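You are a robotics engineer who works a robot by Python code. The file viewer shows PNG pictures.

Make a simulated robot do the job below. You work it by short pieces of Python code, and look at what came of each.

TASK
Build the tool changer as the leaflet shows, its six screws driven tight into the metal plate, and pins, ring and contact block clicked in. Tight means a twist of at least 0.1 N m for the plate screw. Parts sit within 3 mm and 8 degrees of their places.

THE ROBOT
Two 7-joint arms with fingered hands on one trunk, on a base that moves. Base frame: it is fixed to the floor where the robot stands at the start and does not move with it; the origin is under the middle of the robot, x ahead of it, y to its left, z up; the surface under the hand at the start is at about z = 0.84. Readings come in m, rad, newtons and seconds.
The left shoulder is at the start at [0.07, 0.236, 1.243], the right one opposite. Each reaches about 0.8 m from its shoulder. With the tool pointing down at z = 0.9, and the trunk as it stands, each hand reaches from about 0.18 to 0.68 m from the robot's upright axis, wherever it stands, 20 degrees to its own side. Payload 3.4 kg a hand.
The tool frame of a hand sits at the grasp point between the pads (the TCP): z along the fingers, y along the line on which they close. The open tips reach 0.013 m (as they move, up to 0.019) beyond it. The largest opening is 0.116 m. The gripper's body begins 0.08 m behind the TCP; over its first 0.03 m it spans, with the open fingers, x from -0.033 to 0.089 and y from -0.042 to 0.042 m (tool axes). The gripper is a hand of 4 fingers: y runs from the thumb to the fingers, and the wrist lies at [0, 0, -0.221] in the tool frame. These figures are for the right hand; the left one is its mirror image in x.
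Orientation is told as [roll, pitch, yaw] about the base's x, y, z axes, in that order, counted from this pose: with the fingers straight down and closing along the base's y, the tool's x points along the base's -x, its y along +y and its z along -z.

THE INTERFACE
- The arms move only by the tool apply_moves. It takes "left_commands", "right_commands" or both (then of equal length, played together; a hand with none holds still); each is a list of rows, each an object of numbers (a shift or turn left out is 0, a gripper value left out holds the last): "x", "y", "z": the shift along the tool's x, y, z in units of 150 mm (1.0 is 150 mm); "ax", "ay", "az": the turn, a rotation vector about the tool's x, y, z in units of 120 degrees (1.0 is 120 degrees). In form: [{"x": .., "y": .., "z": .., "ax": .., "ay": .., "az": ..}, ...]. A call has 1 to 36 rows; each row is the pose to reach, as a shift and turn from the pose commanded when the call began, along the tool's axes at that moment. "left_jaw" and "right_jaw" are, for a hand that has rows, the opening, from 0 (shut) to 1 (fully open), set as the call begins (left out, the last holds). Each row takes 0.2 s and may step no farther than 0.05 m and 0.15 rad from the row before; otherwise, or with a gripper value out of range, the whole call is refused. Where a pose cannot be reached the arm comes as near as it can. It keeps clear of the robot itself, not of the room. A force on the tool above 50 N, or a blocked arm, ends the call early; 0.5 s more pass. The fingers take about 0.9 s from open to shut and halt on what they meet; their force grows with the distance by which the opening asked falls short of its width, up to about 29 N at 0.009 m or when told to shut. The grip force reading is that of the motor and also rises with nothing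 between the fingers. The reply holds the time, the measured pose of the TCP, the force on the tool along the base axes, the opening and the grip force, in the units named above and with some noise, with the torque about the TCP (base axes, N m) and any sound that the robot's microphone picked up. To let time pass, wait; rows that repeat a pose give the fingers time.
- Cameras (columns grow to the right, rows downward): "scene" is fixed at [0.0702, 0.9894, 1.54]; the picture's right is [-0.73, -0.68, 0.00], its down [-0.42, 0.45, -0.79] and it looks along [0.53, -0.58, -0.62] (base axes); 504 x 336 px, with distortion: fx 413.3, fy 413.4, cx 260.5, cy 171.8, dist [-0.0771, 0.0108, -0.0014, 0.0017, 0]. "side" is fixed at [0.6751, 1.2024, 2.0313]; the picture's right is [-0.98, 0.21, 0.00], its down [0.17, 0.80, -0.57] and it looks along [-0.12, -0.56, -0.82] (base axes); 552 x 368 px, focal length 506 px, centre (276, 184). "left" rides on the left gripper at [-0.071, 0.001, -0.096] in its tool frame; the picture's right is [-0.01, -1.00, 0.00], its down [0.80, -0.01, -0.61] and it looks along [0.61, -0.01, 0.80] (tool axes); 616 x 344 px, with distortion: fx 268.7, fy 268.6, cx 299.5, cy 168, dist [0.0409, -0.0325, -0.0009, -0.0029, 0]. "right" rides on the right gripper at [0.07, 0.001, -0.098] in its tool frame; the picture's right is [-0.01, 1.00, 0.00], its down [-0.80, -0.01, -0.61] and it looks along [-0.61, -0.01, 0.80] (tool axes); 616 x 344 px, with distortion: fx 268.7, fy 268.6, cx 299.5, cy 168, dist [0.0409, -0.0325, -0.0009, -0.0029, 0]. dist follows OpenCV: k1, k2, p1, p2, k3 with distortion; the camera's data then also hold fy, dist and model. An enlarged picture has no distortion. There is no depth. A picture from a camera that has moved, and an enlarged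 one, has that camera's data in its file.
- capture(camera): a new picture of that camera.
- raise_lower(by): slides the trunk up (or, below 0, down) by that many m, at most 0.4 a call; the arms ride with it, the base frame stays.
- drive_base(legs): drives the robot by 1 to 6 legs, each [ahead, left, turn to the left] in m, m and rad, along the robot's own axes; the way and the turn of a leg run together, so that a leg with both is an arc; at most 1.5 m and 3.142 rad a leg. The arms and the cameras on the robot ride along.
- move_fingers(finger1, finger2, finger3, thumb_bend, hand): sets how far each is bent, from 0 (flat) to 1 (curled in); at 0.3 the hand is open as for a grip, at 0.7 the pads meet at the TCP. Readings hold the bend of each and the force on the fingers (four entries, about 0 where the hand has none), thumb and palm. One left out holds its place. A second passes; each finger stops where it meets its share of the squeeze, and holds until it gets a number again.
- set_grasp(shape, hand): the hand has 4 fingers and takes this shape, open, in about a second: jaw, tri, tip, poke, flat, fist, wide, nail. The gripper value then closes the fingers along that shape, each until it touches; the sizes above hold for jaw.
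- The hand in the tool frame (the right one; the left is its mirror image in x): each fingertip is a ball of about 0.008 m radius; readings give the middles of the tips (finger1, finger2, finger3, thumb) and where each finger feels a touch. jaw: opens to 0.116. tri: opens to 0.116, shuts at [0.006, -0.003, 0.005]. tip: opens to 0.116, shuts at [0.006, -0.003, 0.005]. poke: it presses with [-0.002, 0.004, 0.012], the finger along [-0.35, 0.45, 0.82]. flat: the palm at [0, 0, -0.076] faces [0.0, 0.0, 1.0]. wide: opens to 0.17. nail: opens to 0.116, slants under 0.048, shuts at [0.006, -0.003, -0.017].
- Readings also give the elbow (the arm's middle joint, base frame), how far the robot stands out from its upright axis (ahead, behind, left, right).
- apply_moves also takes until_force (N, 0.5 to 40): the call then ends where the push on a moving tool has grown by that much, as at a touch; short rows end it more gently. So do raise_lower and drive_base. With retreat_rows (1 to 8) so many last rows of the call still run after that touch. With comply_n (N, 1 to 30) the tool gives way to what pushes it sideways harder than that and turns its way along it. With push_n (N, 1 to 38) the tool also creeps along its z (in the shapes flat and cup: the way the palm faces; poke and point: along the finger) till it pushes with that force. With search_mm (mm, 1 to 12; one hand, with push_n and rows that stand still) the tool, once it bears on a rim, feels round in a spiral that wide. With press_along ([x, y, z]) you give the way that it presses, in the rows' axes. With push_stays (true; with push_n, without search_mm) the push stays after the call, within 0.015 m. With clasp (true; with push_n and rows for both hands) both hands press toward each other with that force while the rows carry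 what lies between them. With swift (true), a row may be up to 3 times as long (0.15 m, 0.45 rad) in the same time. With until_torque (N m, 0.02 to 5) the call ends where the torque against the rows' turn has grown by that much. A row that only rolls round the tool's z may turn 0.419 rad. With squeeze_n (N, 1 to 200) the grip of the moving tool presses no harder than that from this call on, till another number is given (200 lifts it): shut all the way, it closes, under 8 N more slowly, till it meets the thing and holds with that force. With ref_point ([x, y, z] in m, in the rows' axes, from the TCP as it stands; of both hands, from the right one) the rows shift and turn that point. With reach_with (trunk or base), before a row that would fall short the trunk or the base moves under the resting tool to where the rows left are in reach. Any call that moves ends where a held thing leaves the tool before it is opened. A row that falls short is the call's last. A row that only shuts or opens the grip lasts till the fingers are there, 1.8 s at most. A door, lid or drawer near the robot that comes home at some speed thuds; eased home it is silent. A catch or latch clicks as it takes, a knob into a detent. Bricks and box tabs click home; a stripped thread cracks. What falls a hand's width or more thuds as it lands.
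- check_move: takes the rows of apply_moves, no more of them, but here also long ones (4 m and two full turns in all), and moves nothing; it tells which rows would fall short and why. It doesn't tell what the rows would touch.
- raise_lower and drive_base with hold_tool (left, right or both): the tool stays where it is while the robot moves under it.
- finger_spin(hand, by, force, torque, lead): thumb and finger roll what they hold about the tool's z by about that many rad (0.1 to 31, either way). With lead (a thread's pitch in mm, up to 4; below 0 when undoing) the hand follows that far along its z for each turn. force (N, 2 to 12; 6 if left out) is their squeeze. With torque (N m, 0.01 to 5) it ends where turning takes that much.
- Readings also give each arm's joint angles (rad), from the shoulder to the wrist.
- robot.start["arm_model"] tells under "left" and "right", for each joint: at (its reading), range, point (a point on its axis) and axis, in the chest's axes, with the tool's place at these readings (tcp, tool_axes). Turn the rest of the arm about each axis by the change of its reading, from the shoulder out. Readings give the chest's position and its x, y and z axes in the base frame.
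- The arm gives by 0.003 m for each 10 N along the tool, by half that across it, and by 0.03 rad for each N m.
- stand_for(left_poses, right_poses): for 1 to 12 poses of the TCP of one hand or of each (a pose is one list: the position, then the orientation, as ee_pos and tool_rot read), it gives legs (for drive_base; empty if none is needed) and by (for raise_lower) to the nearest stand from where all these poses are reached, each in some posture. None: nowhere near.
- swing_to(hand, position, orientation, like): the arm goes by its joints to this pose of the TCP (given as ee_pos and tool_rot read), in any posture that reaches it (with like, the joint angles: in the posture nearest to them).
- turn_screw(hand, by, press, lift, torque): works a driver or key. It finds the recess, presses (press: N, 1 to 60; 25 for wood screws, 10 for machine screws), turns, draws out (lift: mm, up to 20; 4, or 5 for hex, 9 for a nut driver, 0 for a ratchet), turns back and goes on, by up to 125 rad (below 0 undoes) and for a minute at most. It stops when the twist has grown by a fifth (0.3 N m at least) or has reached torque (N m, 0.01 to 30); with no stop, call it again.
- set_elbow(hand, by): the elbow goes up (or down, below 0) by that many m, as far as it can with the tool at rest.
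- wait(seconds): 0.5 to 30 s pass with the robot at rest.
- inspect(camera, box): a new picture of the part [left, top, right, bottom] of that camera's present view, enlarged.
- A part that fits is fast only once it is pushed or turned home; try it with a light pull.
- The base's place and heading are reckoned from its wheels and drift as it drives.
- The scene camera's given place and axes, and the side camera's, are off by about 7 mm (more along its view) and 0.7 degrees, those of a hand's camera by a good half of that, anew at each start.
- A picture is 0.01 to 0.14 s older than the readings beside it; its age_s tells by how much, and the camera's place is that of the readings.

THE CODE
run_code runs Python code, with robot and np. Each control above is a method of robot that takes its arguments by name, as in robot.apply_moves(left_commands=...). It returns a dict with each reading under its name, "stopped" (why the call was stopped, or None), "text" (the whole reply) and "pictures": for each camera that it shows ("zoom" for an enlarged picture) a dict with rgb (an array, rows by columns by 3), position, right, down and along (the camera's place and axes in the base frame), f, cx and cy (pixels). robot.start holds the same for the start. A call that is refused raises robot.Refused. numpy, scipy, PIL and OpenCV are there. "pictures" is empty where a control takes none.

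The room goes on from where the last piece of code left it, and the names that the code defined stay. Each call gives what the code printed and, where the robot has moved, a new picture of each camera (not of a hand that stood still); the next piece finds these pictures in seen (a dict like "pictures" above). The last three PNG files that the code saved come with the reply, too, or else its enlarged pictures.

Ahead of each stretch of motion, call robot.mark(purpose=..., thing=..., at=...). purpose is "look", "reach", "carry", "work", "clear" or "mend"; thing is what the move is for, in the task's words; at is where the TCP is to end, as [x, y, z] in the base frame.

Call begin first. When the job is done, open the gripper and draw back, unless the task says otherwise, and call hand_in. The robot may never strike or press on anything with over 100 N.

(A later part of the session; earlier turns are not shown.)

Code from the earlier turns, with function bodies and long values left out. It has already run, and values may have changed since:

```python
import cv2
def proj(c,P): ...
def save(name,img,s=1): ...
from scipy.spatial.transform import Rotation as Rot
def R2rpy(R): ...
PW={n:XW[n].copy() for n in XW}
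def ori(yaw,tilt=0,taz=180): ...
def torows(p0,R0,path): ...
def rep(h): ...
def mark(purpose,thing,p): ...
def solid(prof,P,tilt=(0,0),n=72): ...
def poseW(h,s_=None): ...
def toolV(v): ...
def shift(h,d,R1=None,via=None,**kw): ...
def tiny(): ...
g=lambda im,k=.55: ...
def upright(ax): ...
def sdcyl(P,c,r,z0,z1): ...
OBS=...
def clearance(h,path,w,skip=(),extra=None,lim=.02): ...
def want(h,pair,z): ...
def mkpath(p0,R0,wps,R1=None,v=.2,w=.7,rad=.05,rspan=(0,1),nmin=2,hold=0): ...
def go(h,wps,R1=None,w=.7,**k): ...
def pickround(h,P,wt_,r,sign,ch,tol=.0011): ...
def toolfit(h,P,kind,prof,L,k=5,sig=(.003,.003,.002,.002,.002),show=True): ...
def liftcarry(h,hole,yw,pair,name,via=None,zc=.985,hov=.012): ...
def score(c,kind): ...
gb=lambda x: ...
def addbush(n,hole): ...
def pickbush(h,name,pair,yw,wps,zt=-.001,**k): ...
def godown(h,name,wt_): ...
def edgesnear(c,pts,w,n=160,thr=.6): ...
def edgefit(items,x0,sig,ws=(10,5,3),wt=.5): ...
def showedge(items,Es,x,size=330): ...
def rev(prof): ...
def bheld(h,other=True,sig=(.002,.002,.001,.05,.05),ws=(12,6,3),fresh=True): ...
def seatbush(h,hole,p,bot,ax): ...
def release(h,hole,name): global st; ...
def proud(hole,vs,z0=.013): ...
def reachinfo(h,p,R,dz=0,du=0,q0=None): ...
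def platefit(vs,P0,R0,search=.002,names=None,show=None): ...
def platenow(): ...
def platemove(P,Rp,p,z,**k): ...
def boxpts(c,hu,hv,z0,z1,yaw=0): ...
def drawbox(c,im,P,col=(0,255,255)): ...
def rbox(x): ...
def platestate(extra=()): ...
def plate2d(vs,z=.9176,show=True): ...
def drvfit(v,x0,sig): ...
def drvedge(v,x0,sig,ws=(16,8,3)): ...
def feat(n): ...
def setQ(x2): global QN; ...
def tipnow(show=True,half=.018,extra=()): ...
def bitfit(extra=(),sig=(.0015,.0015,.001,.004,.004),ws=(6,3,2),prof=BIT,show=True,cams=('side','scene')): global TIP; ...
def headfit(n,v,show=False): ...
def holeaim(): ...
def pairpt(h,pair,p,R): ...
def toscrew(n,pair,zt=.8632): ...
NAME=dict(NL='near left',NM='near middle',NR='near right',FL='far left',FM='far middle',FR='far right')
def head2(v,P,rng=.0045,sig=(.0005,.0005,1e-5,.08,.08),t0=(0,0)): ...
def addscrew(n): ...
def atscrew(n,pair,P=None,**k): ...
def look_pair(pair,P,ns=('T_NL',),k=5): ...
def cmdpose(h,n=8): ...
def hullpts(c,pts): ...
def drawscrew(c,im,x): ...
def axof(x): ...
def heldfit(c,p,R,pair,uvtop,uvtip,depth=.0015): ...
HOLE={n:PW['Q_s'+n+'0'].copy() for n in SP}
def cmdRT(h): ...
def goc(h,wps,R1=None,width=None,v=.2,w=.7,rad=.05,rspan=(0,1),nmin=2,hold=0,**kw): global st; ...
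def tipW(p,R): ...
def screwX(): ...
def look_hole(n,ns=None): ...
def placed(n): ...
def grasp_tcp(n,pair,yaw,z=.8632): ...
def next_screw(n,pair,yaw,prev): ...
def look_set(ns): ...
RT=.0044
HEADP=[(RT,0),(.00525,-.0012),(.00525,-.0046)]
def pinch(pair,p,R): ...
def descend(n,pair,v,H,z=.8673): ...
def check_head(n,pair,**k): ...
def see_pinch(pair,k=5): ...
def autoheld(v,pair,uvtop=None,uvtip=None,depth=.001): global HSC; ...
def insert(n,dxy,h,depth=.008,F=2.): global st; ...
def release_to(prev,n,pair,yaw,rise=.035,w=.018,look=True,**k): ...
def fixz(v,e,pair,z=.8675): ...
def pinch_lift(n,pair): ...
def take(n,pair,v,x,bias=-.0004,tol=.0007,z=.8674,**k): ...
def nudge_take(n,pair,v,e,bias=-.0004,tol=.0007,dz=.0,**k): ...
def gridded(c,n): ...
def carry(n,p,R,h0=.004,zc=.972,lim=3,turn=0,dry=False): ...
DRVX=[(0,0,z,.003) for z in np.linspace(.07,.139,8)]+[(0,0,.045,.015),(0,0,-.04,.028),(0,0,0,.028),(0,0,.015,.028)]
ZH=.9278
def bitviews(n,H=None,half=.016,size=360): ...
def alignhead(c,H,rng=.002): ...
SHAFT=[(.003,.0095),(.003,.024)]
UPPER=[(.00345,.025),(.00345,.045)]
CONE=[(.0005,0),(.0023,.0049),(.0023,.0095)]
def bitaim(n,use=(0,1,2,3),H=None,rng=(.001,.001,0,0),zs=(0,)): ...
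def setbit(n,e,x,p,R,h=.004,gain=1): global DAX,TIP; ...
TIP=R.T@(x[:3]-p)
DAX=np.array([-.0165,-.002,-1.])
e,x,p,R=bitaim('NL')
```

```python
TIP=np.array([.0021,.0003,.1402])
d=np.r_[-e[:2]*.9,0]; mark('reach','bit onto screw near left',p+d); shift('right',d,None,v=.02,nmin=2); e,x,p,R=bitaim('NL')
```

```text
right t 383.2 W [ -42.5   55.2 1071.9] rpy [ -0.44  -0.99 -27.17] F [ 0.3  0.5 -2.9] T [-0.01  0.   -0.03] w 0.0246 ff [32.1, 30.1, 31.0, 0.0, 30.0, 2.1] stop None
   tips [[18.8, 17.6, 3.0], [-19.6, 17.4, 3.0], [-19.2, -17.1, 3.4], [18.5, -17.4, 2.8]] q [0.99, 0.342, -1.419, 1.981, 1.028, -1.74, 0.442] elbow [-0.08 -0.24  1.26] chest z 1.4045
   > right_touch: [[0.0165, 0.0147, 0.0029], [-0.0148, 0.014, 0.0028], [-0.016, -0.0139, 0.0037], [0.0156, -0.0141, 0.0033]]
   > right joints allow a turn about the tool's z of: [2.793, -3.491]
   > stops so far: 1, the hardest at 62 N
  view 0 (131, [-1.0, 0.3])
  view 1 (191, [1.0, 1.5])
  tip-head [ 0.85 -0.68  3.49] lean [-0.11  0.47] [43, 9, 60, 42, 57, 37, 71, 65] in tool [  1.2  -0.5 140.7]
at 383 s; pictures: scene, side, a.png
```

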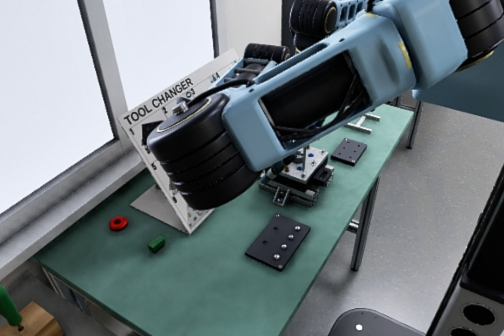

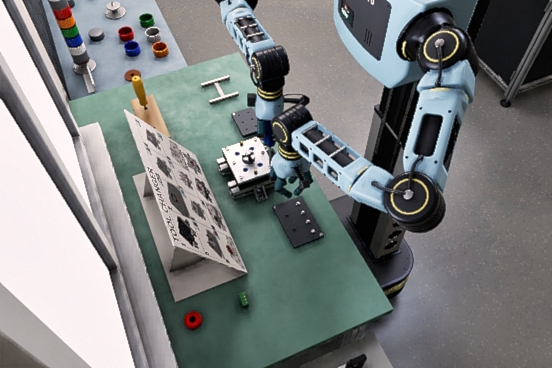

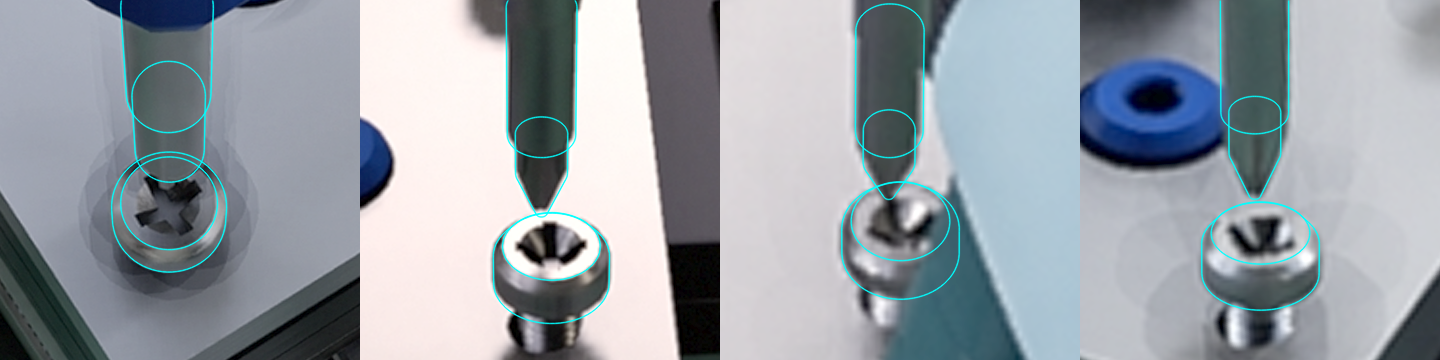

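```python
mark('work','screw near left',p+[0,0,-.008])
st=robot.turn_screw(hand='right',by=60,press=12,lift=4,torque=.3); rep('right')
def seehead(n):
    v,H,CS=bitviews(n,np.r_[PW['B_s'+n][:2],.9222]); ims=[]
    for c in CS:
        im=g(c['rgb'],.7)
        cv2.polylines(im,[np.round(hullpts(c,rev(HEADP)(np.r_[H,0,0]))*16).astype(np.int32)],True,(0,255,255),1,cv2.LINE_AA,4); ims.append(im)
    save('a.png',np.hstack(ims))
seehead('NL')
```

```text
right t 407.7 W [ -43.3   52.4 1058.3] rpy [  0.4   -0.31 -26.59] F [-0.  -0.1 -4.7] T [ 0.04 -0.04  0.15] w 0.0248 ff [37.5, 32.8, 34.5, 0.1, 30.7, 3.1] stop the bit climbs out: the screw is home, or wants a harder push
   tips [[18.8, 17.6, 3.0], [-19.6, 17.4, 3.0], [-19.2, -17.1, 3.1], [19.8, -17.4, 3.2]] q [0.963, 0.365, -1.431, 1.977, 1.002, -1.698, 0.412] elbow [-0.09 -0.25  1.26] chest z 1.4045
   > right_touch: [[0.016, 0.0147, 0.0028], [-0.0153, 0.0143, 0.0031], [-0.0153, -0.0144, 0.0034], [0.0167, -0.0141, 0.0026]]
   > stops so far: 1, the hardest at 62 N
   > turned: 0.0
at 408 s; pictures: scene, right, side, a.png
```

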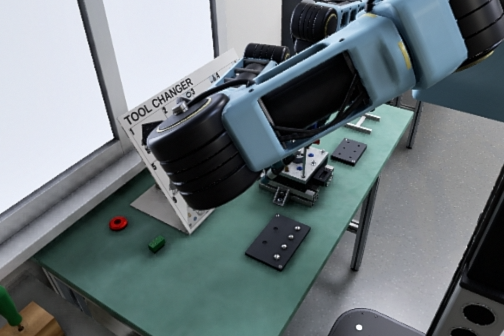

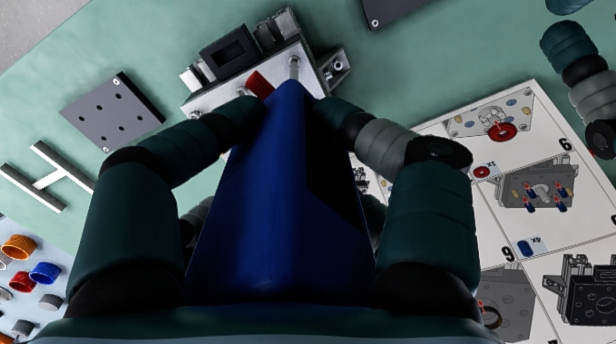

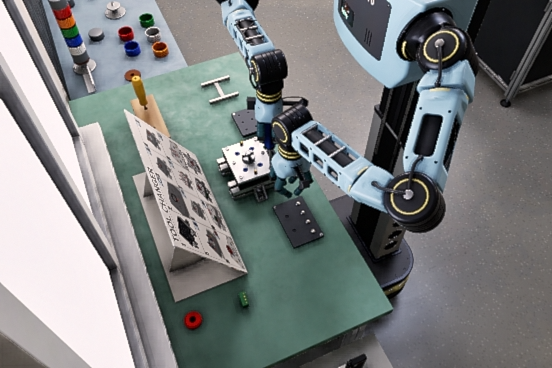

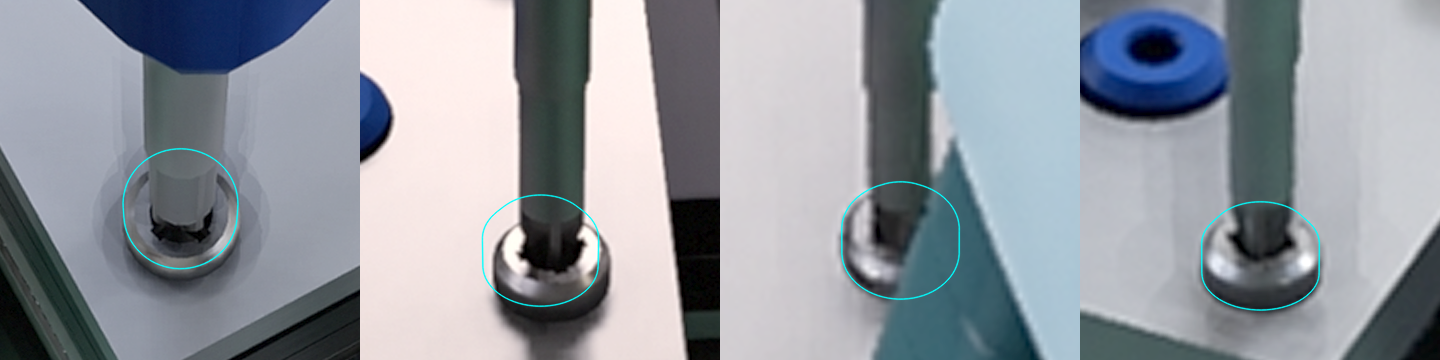

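```python
print(st['text'])
def twist(k=3):
    global st
    T=[st['right_wrist_torque'][2]]
    for _ in range(k): st=robot.wait(seconds=.5); T.append(st['right_wrist_torque'][2])
    print('  twist',T,'mean',round(float(np.mean(T)),3),'F',st['right_force']); tiny()
twist(2)
```

```text
t: 407.7
left_ee_pos: [0.4952, 0.5333, 1.0327]
left_tool_rot: [0.0, -0.005, 1.706]
left_force: [0.6, 0.5, 0.2]
left_wrist_torque: [-0.04, -0.02, 0.02]
left_gripper_width: 0.004
left_finger_force: 0.0
left_shape: tip
left_bend: [0.69, 0.69, 0.69, 0.69]
left_finger forces: [0.0, 0.1, 0.0, 0.1, 0.1, 0.0]
left_fingertips: [[-0.0187, 0.0101, 0.0037], [0.0196, 0.0088, 0.0039], [0.0197, -0.0108, 0.0044], [-0.0194, -0.0097, 0.0053]]
left_joint angles: [0.974, 0.881, -1.484, 2.176, -2.1, 1.484, 1.237]
left_elbow: [0.3322, 0.7859, 1.296]
right_ee_pos: [0.5154, 0.3831, 1.0589]
right_tool_rot: [0.004, -0.004, -0.248]
right_force: [0.0, -0.1, -4.7]
right_wrist_torque: [0.05, -0.03, 0.15]
right_gripper_width: 0.0248
right_finger_force: 29.0
right_shape: jaw
right_bend: [0.63, 0.64, 0.64, 0.62]
right_finger forces: [37.5, 32.8, 34.5, 0.1, 30.7, 3.1]
right_fingertips: [[0.0188, 0.0176, 0.003], [-0.0196, 0.0174, 0.003], [-0.0192, -0.0171, 0.0031], [0.0198, -0.0174, 0.0032]]
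right_touch: [[0.016, 0.0147, 0.0028], [-0.0153, 0.0143, 0.0031], [-0.0153, -0.0144, 0.0034], [0.0167, -0.0141, 0.0026]]
right_joint angles: [0.963, 0.365, -1.431, 1.977, 1.002, -1.698, 0.412]
right_elbow: [0.5383, 0.0776, 1.2567]
trunk travel left (down, up): [-0.912, 0.028]
robot x, y, heading: [0.1932, 0.3187, 0.202]
stands out: [0.393, 0.263, 0.493, 0.363]
chest position: [0.1935, 0.3212, 1.4045]
chest axes: [[0.9794, 0.2017, -0.0028], [-0.2017, 0.9795, -0.0007], [0.0026, 0.0013, 1.0]]
stops so far: 1, the hardest at 62 N
turned: 0.0
stopped: the bit climbs out: the screw is home, or wants a harder push
  twist [0.15, 0.12, 0.15] mean 0.14 F [0.7, -0.1, -3.8]
at 409 s; pictures: scene, side, t.png
```

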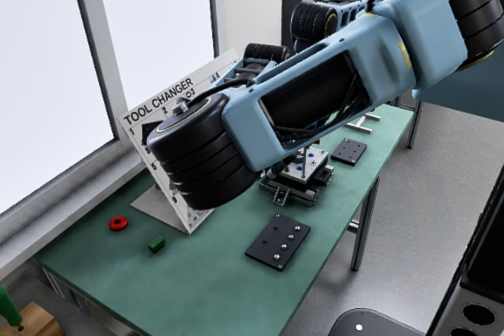

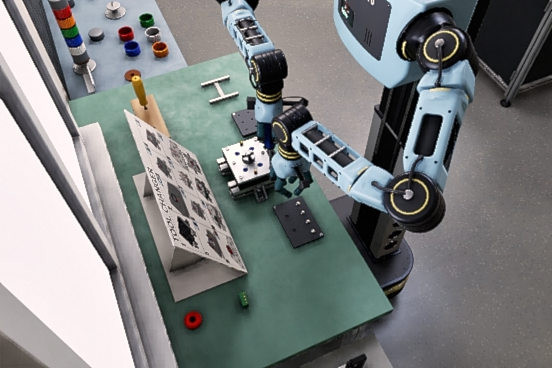

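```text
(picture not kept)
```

```python
TIP=np.array([.0018,.0001,.1403]); DAX=np.array([-.012,-.001,-1.]); RU=upright(ori(-27)@DAX/np.linalg.norm(DAX))@ori(-27); print(np.degrees(R2rpy(RU)))
def tonext(prev,n,zc=.938,h=.0045,off=(0,0)):
    OBS['p'+prev]=lambda P,n=prev:sdcyl(P,HOLE[n],.0055,.917,.9225)
    pc,Rc=cmdRT('right'); tg=np.r_[PW['B_s'+n][:2]+off,ZH+h]-RU@TIP; e=(tg-pc)[:2]; e/=np.linalg.norm(e); zt=zc+TIP[2]
    wps=[np.r_[pc[:2],zt],np.r_[tg[:2]-e*.006,zt],tg]
    cl=clearance('right',[(pc,Rc)]+mkpath(pc,Rc,wps,RU,rad=.012,rspan=(.2,.9)),.02,('fixture','plate','p'+prev),np.array(DRVX),lim=.012)
    assert all(x[0]>2 for x in cl.values()),cl
    mark('reach','bit onto screw '+NAME[n],tg); goc('right',wps,RU,rad=.012,rspan=(.2,.9),v=.08)
tonext('NL','NM'); e,x,p,R=bitaim('NM')
```

```text
[ -0.0573  -0.6875 -26.9997]
  clearance {'pNM': (1.6, 1.0, 139)}
Traceback (most recent call last):
  File "code216", line 10, in <module>
    tonext('NL','NM'); e,x,p,R=bitaim('NM')
    ~~~~~~^^^^^^^^^^^
  File "code216", line 8, in tonext
    assert all(x[0]>2 for x in cl.values()),cl
           ~~~^^^^^^^^^^^^^^^^^^^^^^^^^^^^^
AssertionError: {'pNM': (1.6, 1.0, 139)}
at 409 s; pictures: scene, side
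```

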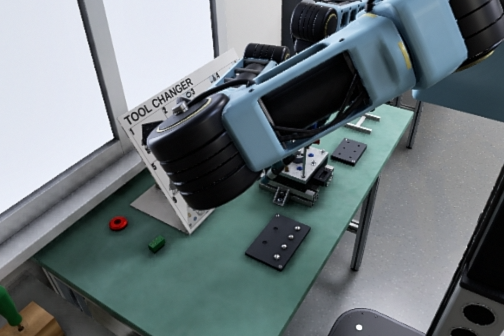

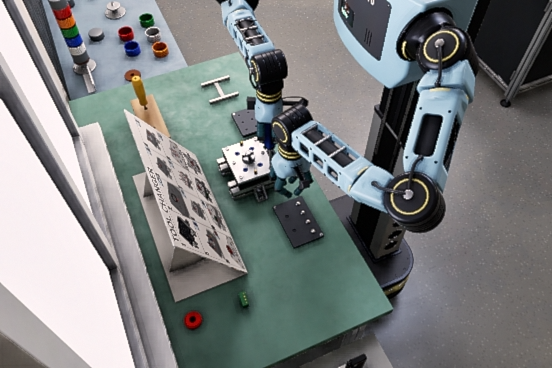

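```python
DRVX=[(.0018,0,z,.003) for z in np.linspace(.07,.1373,8)]+DRVX[8:]
tonext('NL','NM'); e,x,p,R=bitaim('NM')
```

```text
clearance {'pNM': (3.3, 1.0, 137)}
right t 410.5 W [ -43.2    0.3 1071.6] rpy [ -0.27  -0.48 -26.86] F [-0.3 -0.  -4. ] T [0.03 0.02 0.  ] w 0.0248 ff [36.6, 33.2, 34.3, 0.0, 31.4, 3.4] stop None
   tips [[18.8, 17.6, 3.0], [-19.6, 17.4, 3.0], [-19.2, -17.1, 3.1], [19.8, -17.4, 3.2]] q [0.962, 0.545, -1.384, 2.119, 1.044, -1.716, 0.37] elbow [-0.1  -0.3   1.27] chest z 1.4055
   > right_touch: [[0.0158, 0.0157, 0.0029], [-0.0154, 0.0146, 0.0032], [-0.0159, -0.013, 0.0033], [0.017, -0.0148, 0.0027]]
   > right joints allow a turn about the tool's z of: [2.793, -3.491]
   > stops so far: 1, the hardest at 62 N
   aim [ -42.8   -0.  1072.6]
  view 0 (149, [0.6, 0.3])
  view 1 (188, [0.8, 1.8])
  tip-head [-0.87  1.08  4.16] lean [ 0.23 -0.03] [64, 56, 29, 39, 33, 52, 28, 29] in tool [  2.1   1.  139.6]
at 410 s; pictures: scene, right, side, a.png
```

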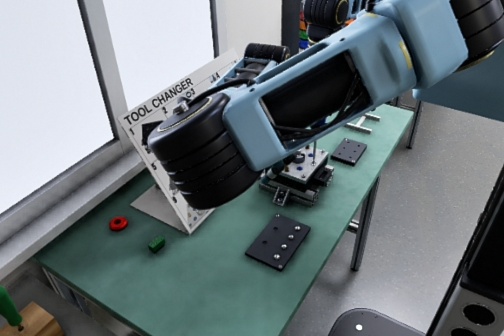

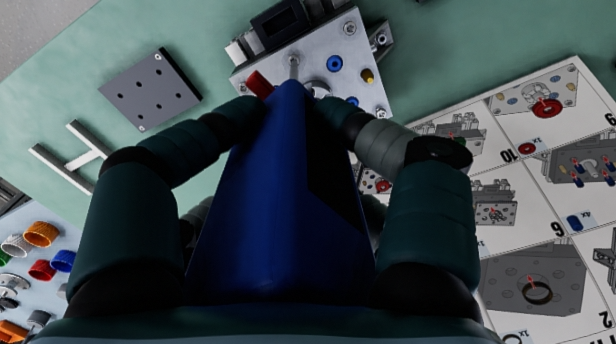

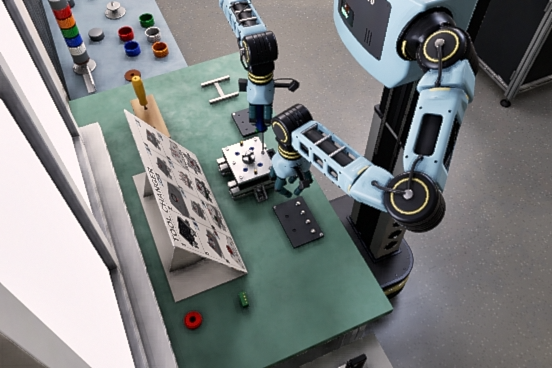

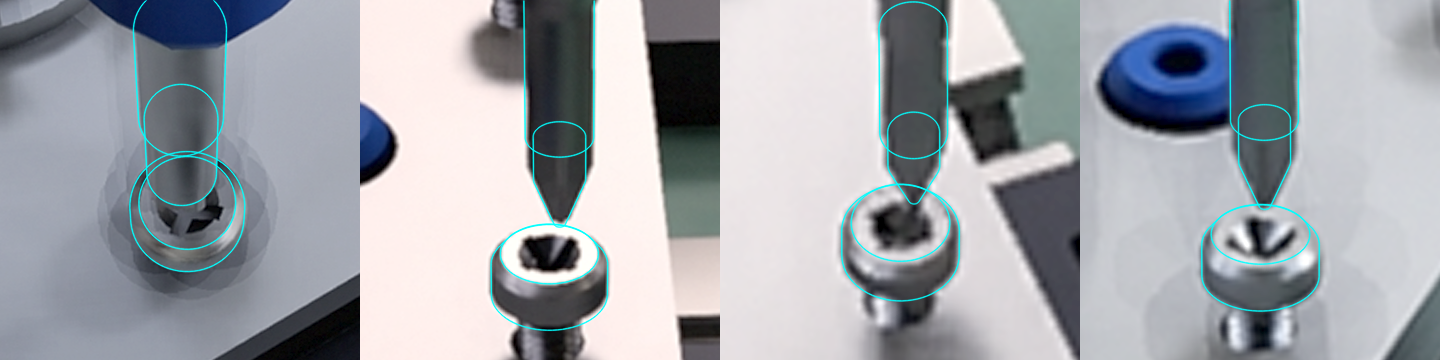

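```python
def drive(n,e,p,tol=.0011,torque=.3,press=12,**k):
    global st
    if np.hypot(*e[:2])>tol:
        d=np.r_[-e[:2]*.7,0]; mark('reach','bit onto screw '+NAME[n],p+d); shift('right',d,None,v=.02,nmin=2); e,x,p,R=bitaim(n,**k)
        if np.hypot(*e[:2])>.0014: print('OFF'); return e,p
    mark('work','screw '+NAME[n],p+[0,0,-.013])
    st=robot.turn_screw(hand='right',by=60,press=press,lift=4,torque=torque); rep('right'); twist(2); seehead(n); return None,None
e,p=drive('NM',e,p)
```

```text
right t 411.4 W [ -41.5   -0.4 1073.2] rpy [ -0.31  -0.53 -26.93] F [-0.9 -0.5 -3. ] T [ 0.   -0.   -0.01] w 0.0248 ff [36.7, 33.1, 34.3, 0.0, 31.5, 3.2] stop None
   tips [[18.8, 17.6, 3.0], [-19.6, 17.4, 3.0], [-19.2, -17.1, 3.1], [19.8, -17.4, 3.2]] q [0.963, 0.546, -1.382, 2.115, 1.045, -1.716, 0.367] elbow [-0.1  -0.3   1.27] chest z 1.4055
   > right_touch: [[0.0162, 0.015, 0.0035], [-0.0153, 0.0141, 0.003], [-0.016, -0.0133, 0.0031], [0.0172, -0.0143, 0.003]]
   > right joints allow a turn about the tool's z of: [2.793, -3.491]
   > stops so far: 1, the hardest at 62 N
  view 0 (152, [0.1, -0.5])
  view 1 (214, [0.8, 1.7])
  tip-head [ 0.52 -0.12  4.9 ] lean [-0.14 -0.01] [42, 46, 57, 44, 44, 54, 77, 48] in tool [  2.3   0.6 140.5]
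right t 440.0 W [ -39.5    1.2 1058.3] rpy [ -1.15   0.24 -26.03] F [-1.9 -0.3 -6.5] T [0.04 0.08 0.11] w 0.0248 ff [38.6, 32.9, 36.4, 0.0, 32.7, 4.2] stop the bit climbs out: the screw is home, or wants a harder push
   tips [[18.8, 17.6, 3.0], [-19.6, 17.4, 3.0], [-19.2, -17.1, 3.1], [19.8, -17.4, 3.2]] q [0.948, 0.536, -1.396, 2.068, 1.033, -1.695, 0.325] elbow [-0.1  -0.29  1.26] chest z 1.4055
   > right_touch: [[0.0163, 0.0152, 0.0025], [-0.0149, 0.0137, 0.0035], [-0.0156, -0.0144, 0.0029], [0.0173, -0.0141, 0.0028]]
   > stops so far: 1, the hardest at 62 N
   > turned: 0.0
  twist [0.11, -0.02, 0.01] mean 0.033 F [0.5, -0.7, -1.3]
at 441 s; pictures: scene, right, side, t.png, a.png
```

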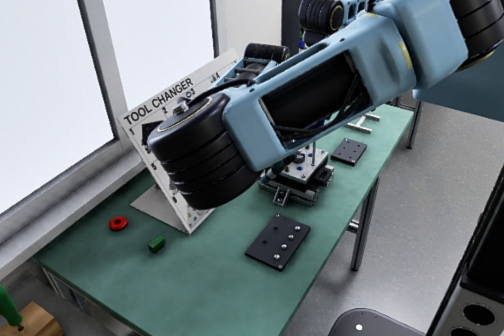

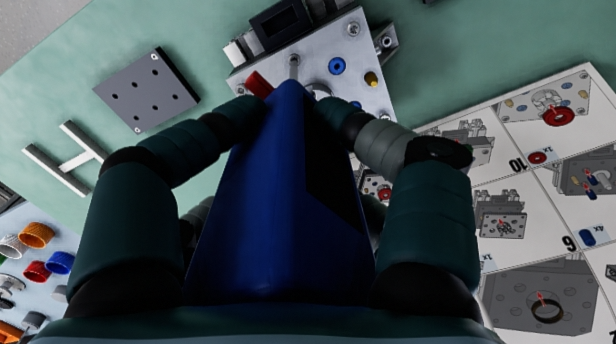

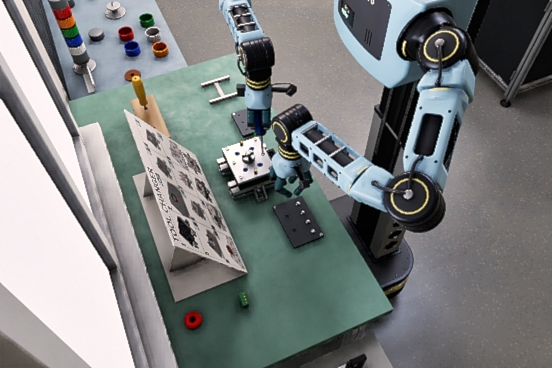

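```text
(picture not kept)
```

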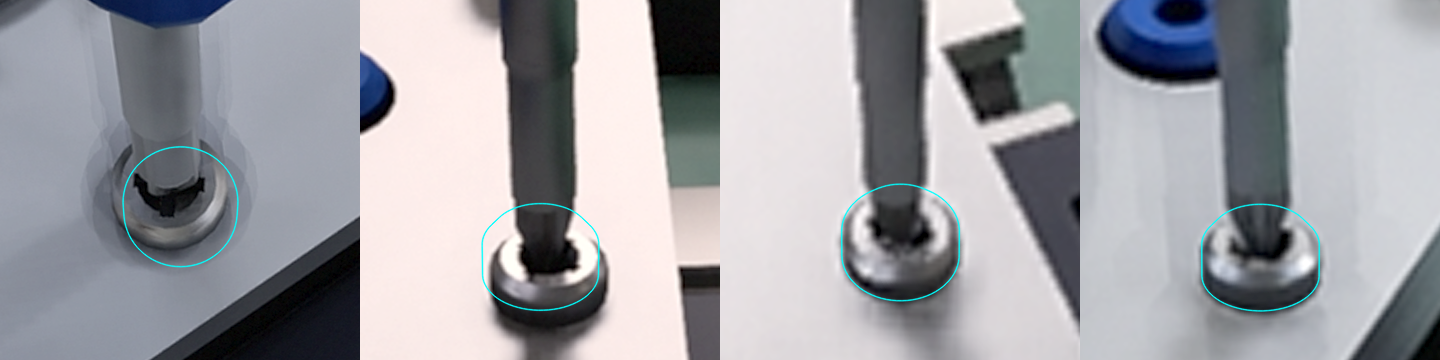

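```python
TIP=np.array([.0021,.0005,.1402]); DAX=np.array([-.013,-.003,-1.]); RU=upright(ori(-27)@DAX/np.linalg.norm(DAX))@ori(-27)
tonext('NM','NR',h=.005); e,x,p,R=bitaim('NR')
```

```text
clearance {'pNR': (3.7, 1.0, 137)}
right t 443.6 W [ -42.5  -52.6 1072. ] rpy [ -0.22  -0.79 -27.14] F [-0.1  0.4 -3.4] T [-0.01 -0.03  0.02] w 0.0248 ff [37.4, 34.1, 35.9, 0.0, 32.7, 4.2] stop None
   tips [[18.8, 17.6, 3.0], [-19.6, 17.4, 3.0], [-19.2, -17.1, 3.1], [19.8, -17.4, 3.2]] q [0.93, 0.752, -1.342, 2.232, 1.056, -1.677, 0.286] elbow [-0.13 -0.35  1.28] chest z 1.4055
   > right_touch: [[0.016, 0.0142, 0.0023], [-0.0153, 0.0141, 0.0029], [-0.0156, -0.014, 0.003], [0.017, -0.0128, 0.0035]]
   > right joints allow a turn about the tool's z of: [2.967, -3.316]
   > stops so far: 1, the hardest at 62 N
   aim [ -42.7  -54.1 1073. ]
  view 0 (154, [-1.9, 0.2])
  view 1 (213, [0.7, 1.7])
  tip-head [-1.77  0.56  4.23] lean [0.3  0.28] [29, 19, 25, 63, 19, 12, 47, 42] in tool [  3.5  -1.2 139.9]
at 444 s; pictures: scene, right, side, a.png
```

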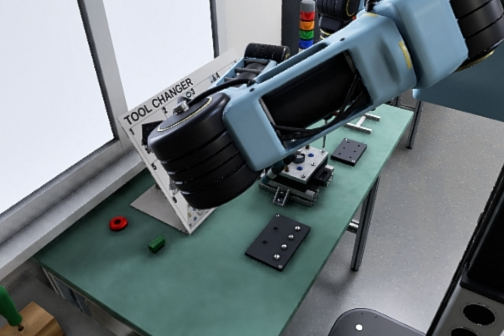

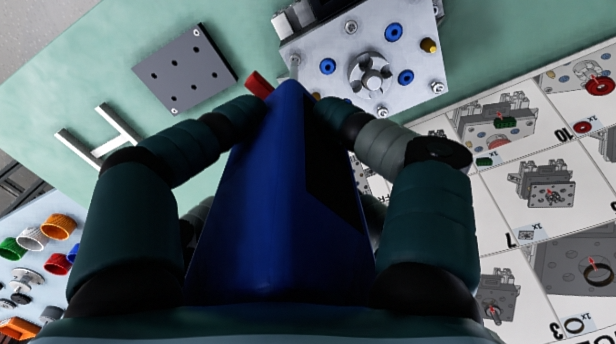

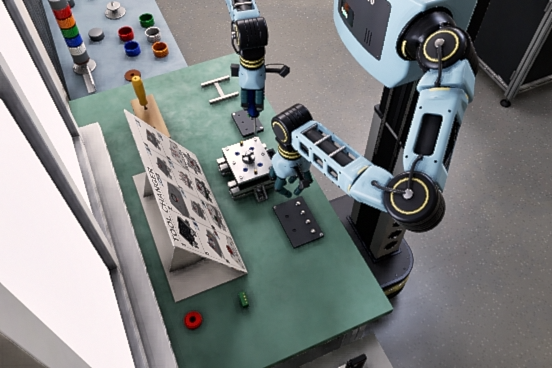

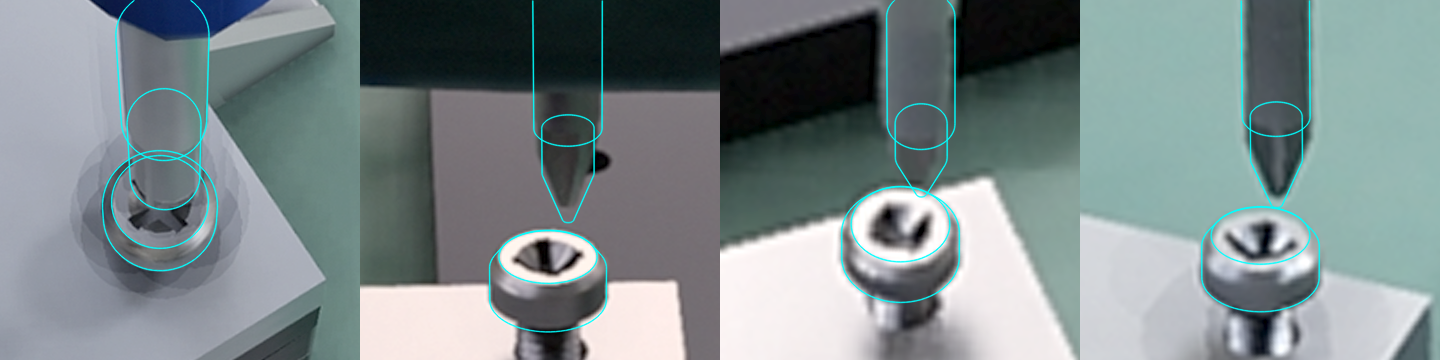

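```python
e,p=drive('NR',e,p,press=16,zs=(0,.001))
```

```text
right t 444.3 W [ -42.   -54.6 1073.7] rpy [ -0.36  -0.81 -27.05] F [-0.3  0.6 -3.2] T [-0.01  0.01 -0.01] w 0.0248 ff [37.4, 34.1, 35.9, 0.0, 32.9, 4.2] stop None
   tips [[18.8, 17.6, 3.0], [-19.6, 17.4, 3.0], [-19.2, -17.1, 3.1], [19.8, -17.4, 3.2]] q [0.932, 0.754, -1.34, 2.227, 1.058, -1.676, 0.279] elbow [-0.13 -0.35  1.28] chest z 1.4055
   > right_touch: [[0.0165, 0.0149, 0.0028], [-0.0155, 0.0135, 0.003], [-0.0158, -0.0139, 0.003], [0.0166, -0.014, 0.0031]]
   > right joints allow a turn about the tool's z of: [2.967, -3.316]
   > stops so far: 1, the hardest at 62 N
  view 0 (151, [0.3, -0.2])
  view 1 (183, [0.7, 1.7])
  tip-head [ 0.18 -0.52  4.59] lean [0.02 0.1 ] [71, 18, 63, 49, 66, 42, 44, 56] in tool [  2.7   0.7 141.3]
right t 469.5 W [ -43.2  -54.6 1057.8] rpy [ -0.1   -1.1  -26.11] F [-0.6 -0.5 -4.6] T [-0.02 -0.01  0.19] w 0.0251 ff [37.6, 34.1, 36.9, 0.0, 33.2, 4.6] stop the bit climbs out: the screw is home, or wants a harder push
   tips [[18.8, 17.6, 3.0], [-19.6, 17.4, 3.0], [-19.2, -17.1, 3.1], [20.3, -15.7, 3.5]] q [0.906, 0.752, -1.361, 2.211, 1.012, -1.648, 0.258] elbow [-0.13 -0.34  1.28] chest z 1.4055
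   > right_touch: [[0.0165, 0.0153, 0.0039], [-0.0158, 0.014, 0.0029], [-0.016, -0.0143, 0.0033], [0.0171, -0.0131, 0.0032]]
   > stops so far: 1, the hardest at 62 N
   > turned: 0.0
  twist [0.19, 0.14, -0.01] mean 0.107 F [0.8, 0.1, -3.2]
at 471 s; pictures: scene, right, side, t.png, a.png
```

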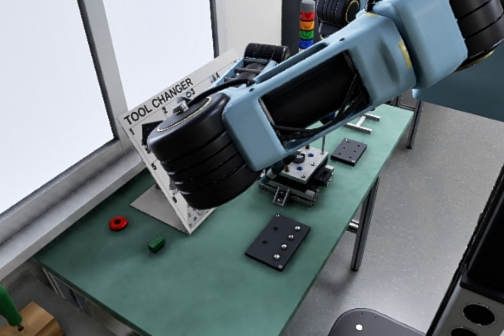

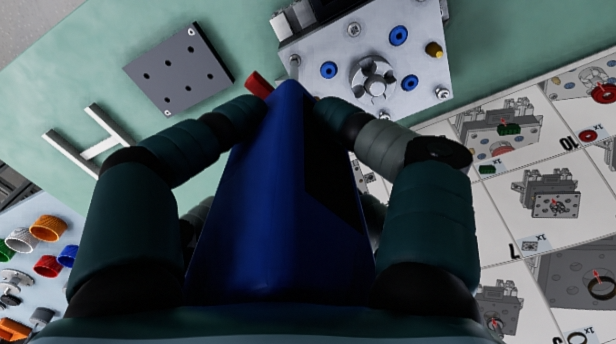

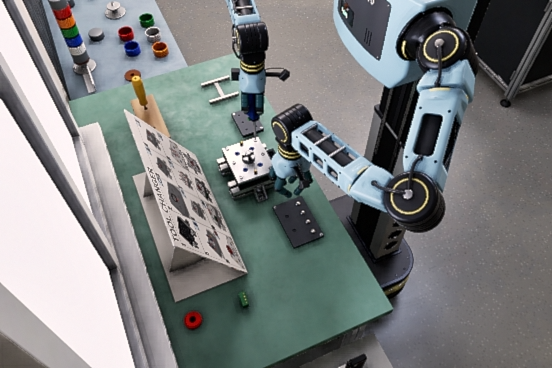

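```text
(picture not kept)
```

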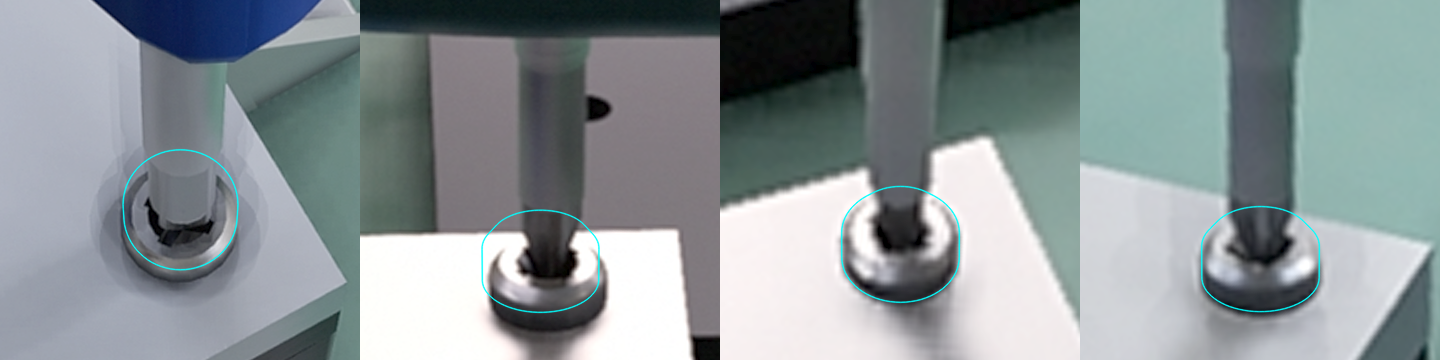

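```python
tonext('NR','FR',zc=.942,h=.005); e,x,p,R=bitaim('FR',use=(0,2),zs=(0,.001))
```

```text
clearance {'pinR': (8.9, 0.5, 137), 'pFR': (3.7, 1.0, 137)}
right t 472.9 W [  42.6  -54.2 1073.2] rpy [ -0.28  -0.76 -26.85] F [-0.7 -0.4 -3.5] T [-0.02  0.01 -0.01] w 0.0251 ff [36.8, 35.0, 36.1, 0.1, 34.2, 4.6] stop None
   tips [[18.8, 17.6, 3.0], [-19.4, 15.9, 3.2], [-19.2, -17.1, 3.1], [20.5, -15.8, 1.8]] q [1.0, 0.644, -1.283, 1.908, 1.108, -1.651, 0.063] elbow [-0.11 -0.32  1.28] chest z 1.4055
   > right_touch: [[0.0156, 0.0153, 0.0028], [-0.0151, 0.014, 0.0034], [-0.0157, -0.0137, 0.003], [0.0164, -0.0126, 0.0028]]
   > right joints allow a turn about the tool's z of: [3.142, -3.142]
   > stops so far: 1, the hardest at 62 N
   aim [  43.2  -54.1 1073. ]
  view 0 (159, [-0.4, -0.8])
  tip-head [-2.06  0.14  4.51] lean [ 0.3 -0.1] [53, 64, 39, 78] in tool [  3.5   0.3 140.8]
at 473 s; pictures: scene, right, side, a.png
```

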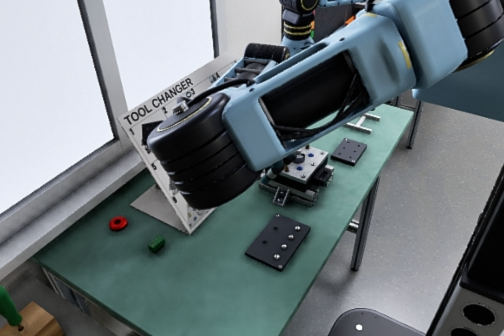

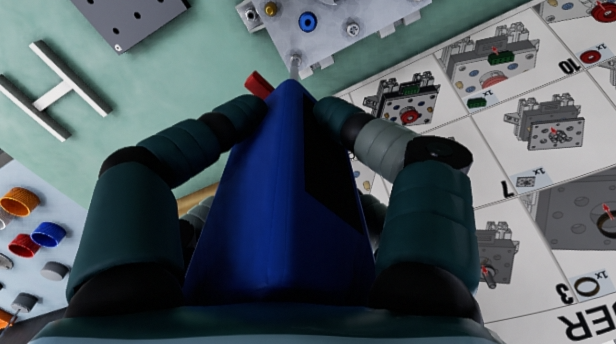

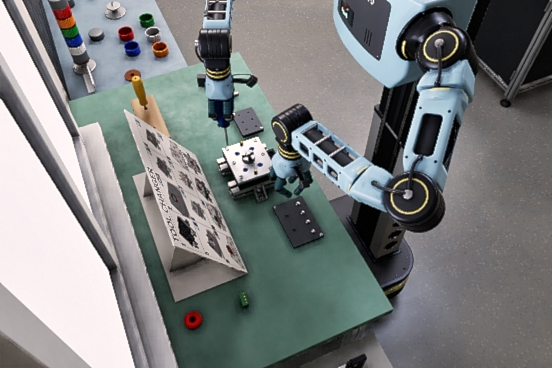

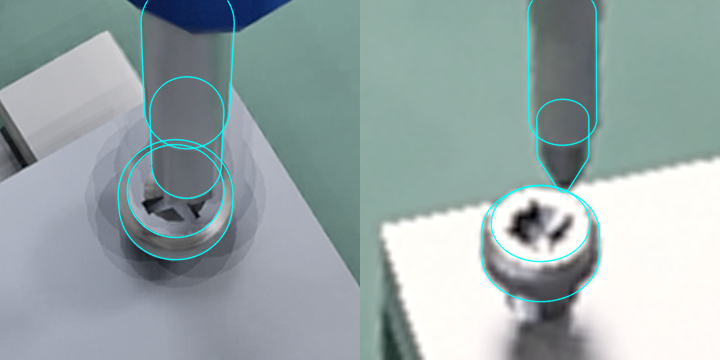

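```python
TIP=np.array([.0031,.0003,.1405])
e,p=drive('FR',e,p,press=16,use=(0,2),zs=(0,.001))
```

```text
right t 473.7 W [  44.7  -52.6 1072.2] rpy [ -0.28  -0.77 -26.94] F [ 0.4 -0.2 -3.3] T [ 0.01  0.01 -0.04] w 0.0251 ff [36.8, 35.1, 36.3, 0.0, 34.2, 4.6] stop None
   tips [[18.8, 17.6, 3.0], [-19.4, 15.9, 3.2], [-19.2, -17.1, 3.1], [20.5, -15.8, 1.8]] q [1.002, 0.637, -1.285, 1.899, 1.107, -1.651, 0.061] elbow [-0.1  -0.32  1.29] chest z 1.4055
   > right_touch: [[0.0159, 0.0153, 0.0031], [-0.0155, 0.0139, 0.0033], [-0.0155, -0.0147, 0.0027], [0.0172, -0.0125, 0.0028]]
   > right joints allow a turn about the tool's z of: [3.142, -3.142]
   > stops so far: 1, the hardest at 62 N
  view 0 (142, [-1.1, -0.3])
  tip-head [-0.09  1.03  4.17] lean [0.16 0.54] [69, 62, 57, 60] in tool [  3.3  -0.4 140.2]
right t 497.5 W [  37.8  -46.1 1059.2] rpy [ -2.09  -4.18 -26.61] F [-0.2 -0.1 -2.6] T [-0.02  0.   -0.  ] w 0.0251 ff [36.7, 34.8, 36.3, 0.0, 34.5, 5.5] stop the bit climbs out: the screw is home, or wants a harder push
   tips [[18.8, 17.6, 3.0], [-18.5, 16.9, 3.0], [-19.2, -17.1, 3.1], [20.5, -15.8, 1.8]] q [0.988, 0.597, -1.332, 1.911, 1.016, -1.672, 0.117] elbow [-0.1  -0.31  1.28] chest z 1.4055
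   > right_touch: [[0.0156, 0.0153, 0.0022], [-0.0152, 0.0134, 0.0026], [-0.0158, -0.0139, 0.0035], [0.0172, -0.0135, 0.0026]]
   > stops so far: 1, the hardest at 62 N
   > turned: 0.0
  twist [0.0, 0.0, -0.02] mean -0.007 F [0.1, -0.1, -2.4]
at 499 s; pictures: scene, right, side, t.png, a.png
```

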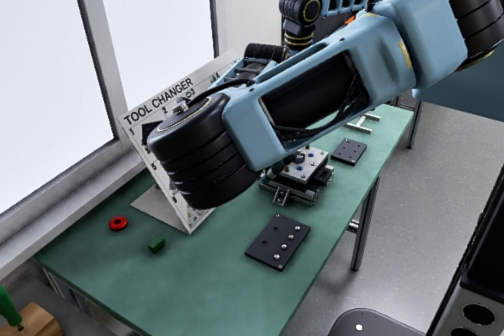

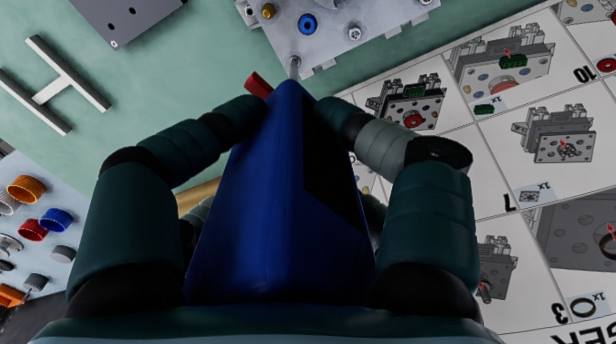

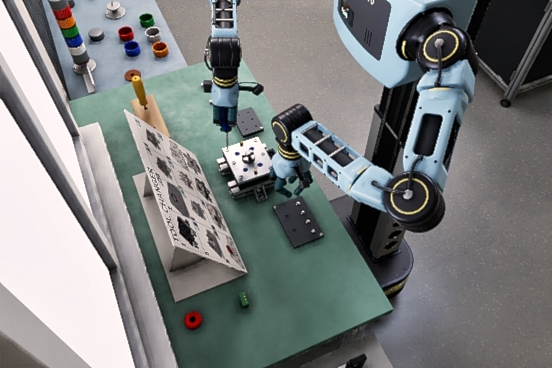

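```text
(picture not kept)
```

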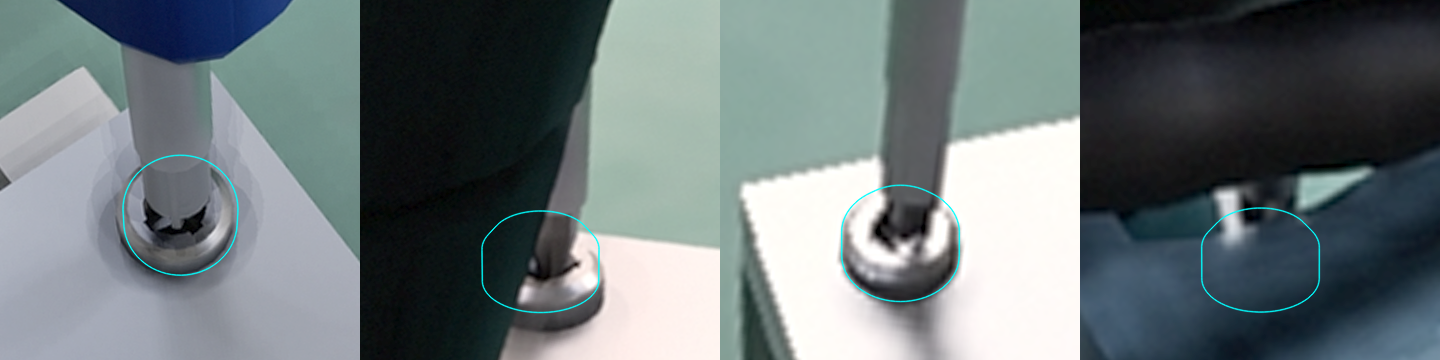

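```python
def reseat(n,push=7):
    global st
    pc,Rc=cmdRT('right'); yaw=np.degrees(R2rpy(Rc))[2]; R1=upright(ori(yaw)@DAX/np.linalg.norm(DAX))@ori(yaw)
    p,R=poseW('right'); t=pc+Rc@TIP; print('  commanded tip',np.round(t*1000,1),'measured',np.round((p+R@TIP)*1000,1))
    t1=np.r_[PW['B_s'+n][:2],t[2]]; rv=Rot.from_matrix(R1@Rc.T).as_rotvec(); path=[]
    for f in(.2,.5,.8,1,1,1):
        Rk=Rot.from_rotvec(rv*f).as_matrix()@Rc; path.append((t+(t1-t)*f*.6-Rk@TIP,Rk))
    mark('work','screw '+NAME[n],path[-1][0]); st=robot.apply_moves(right_commands=torows(pc,Rc,path),push_n=push); rep('right')
reseat('FR'); seehead('FR')
```

```text
commanded tip [ 43.  -54.3 920.1] measured [ 42.  -53.5 918.9]
right t 500.0 W [  43.4  -53.6 1057.9] rpy [ -0.06  -0.57 -25.89] F [ 1.  -0.3  3.4] T [-0.07 -0.06  0.21] w 0.0251 ff [37.5, 35.1, 38.2, 0.0, 34.1, 6.5] stop None
   tips [[18.8, 17.6, 3.0], [-18.5, 16.9, 3.0], [-19.2, -17.1, 3.1], [20.5, -15.8, 1.8]] q [0.974, 0.639, -1.292, 1.88, 1.084, -1.62, 0.03] elbow [-0.11 -0.32  1.28] chest z 1.4055
   > left_mean force: [-0.05, -0.01, -0.24]
   > right_mean force: [0.28, -0.19, 2.75]
   > right_touch: [[0.0158, 0.0149, 0.0027], [-0.0148, 0.0128, 0.0033], [-0.016, -0.0141, 0.0036], [0.0171, -0.0133, 0.0019]]
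   > right joints allow a turn about the tool's z of: [3.316, -3.142]
   > stops so far: 1, the hardest at 62 N
at 500 s; pictures: scene, right, side, a.png
```

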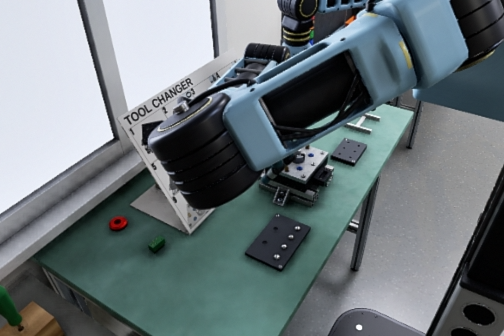

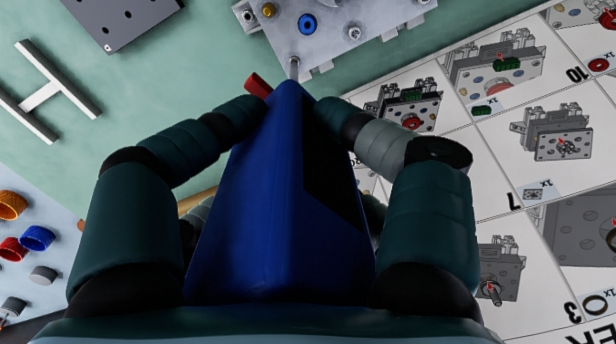

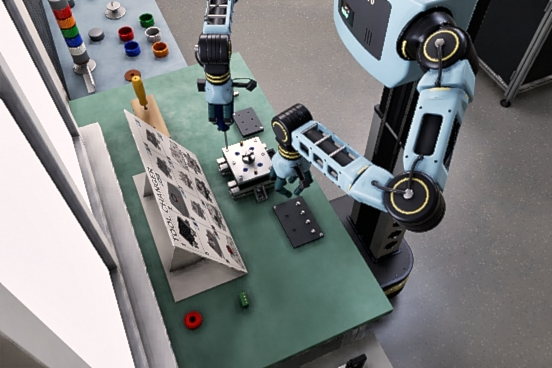

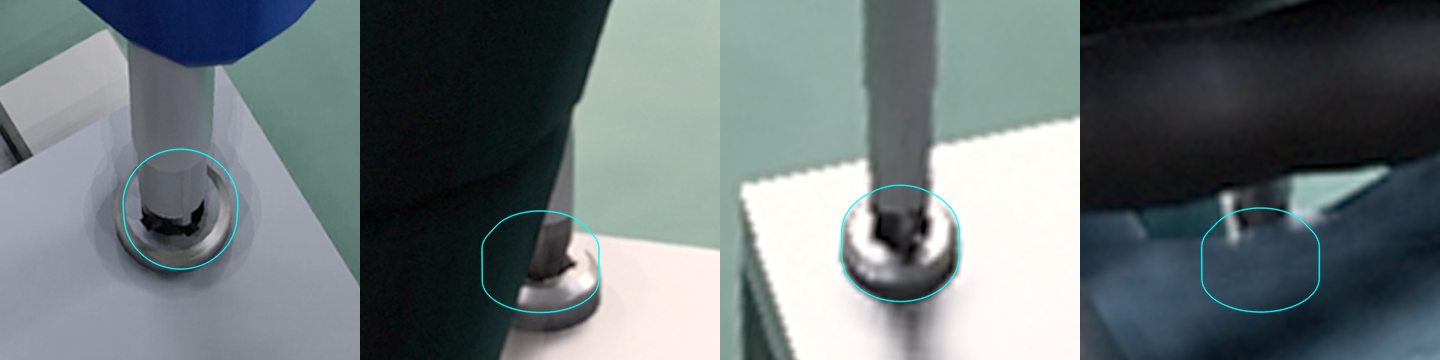

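```python
tonext('FR','FM',zc=.939,h=.005); e,x,p,R=bitaim('FM',use=(0,2),zs=(0,.001))
```

```text
clearance {'pFM': (4.0, 1.0, 137)}
right t 502.0 W [  45.4    0.9 1074.5] rpy [ -0.34  -0.26 -27.13] F [ 0.1 -0.  -3.3] T [-0.   -0.01  0.04] w 0.0251 ff [36.5, 34.8, 36.5, 0.1, 34.6, 4.7] stop None
   tips [[18.8, 17.6, 3.0], [-18.5, 16.9, 3.0], [-19.2, -17.1, 3.1], [20.5, -15.8, 1.8]] q [1.016, 0.457, -1.293, 1.796, 1.082, -1.689, 0.126] elbow [-0.09 -0.27  1.28] chest z 1.4055
   > right_touch: [[0.0165, 0.0155, 0.0029], [-0.0156, 0.0134, 0.0031], [-0.0158, -0.0138, 0.002], [0.0167, -0.0125, 0.0031]]
   > right joints allow a turn about the tool's z of: [3.142, -3.142]
   > stops so far: 1, the hardest at 62 N
   aim [  44.2   -0.5 1073.3]
  view 0 (159, [-0.9, 0.5])
  tip-head [1.04 0.17 6.43] lean [0.18 0.32] [65, 59, 47, 49] in tool [  1.5  -0.4 140.2]
at 502 s; pictures: scene, right, side, a.png
```

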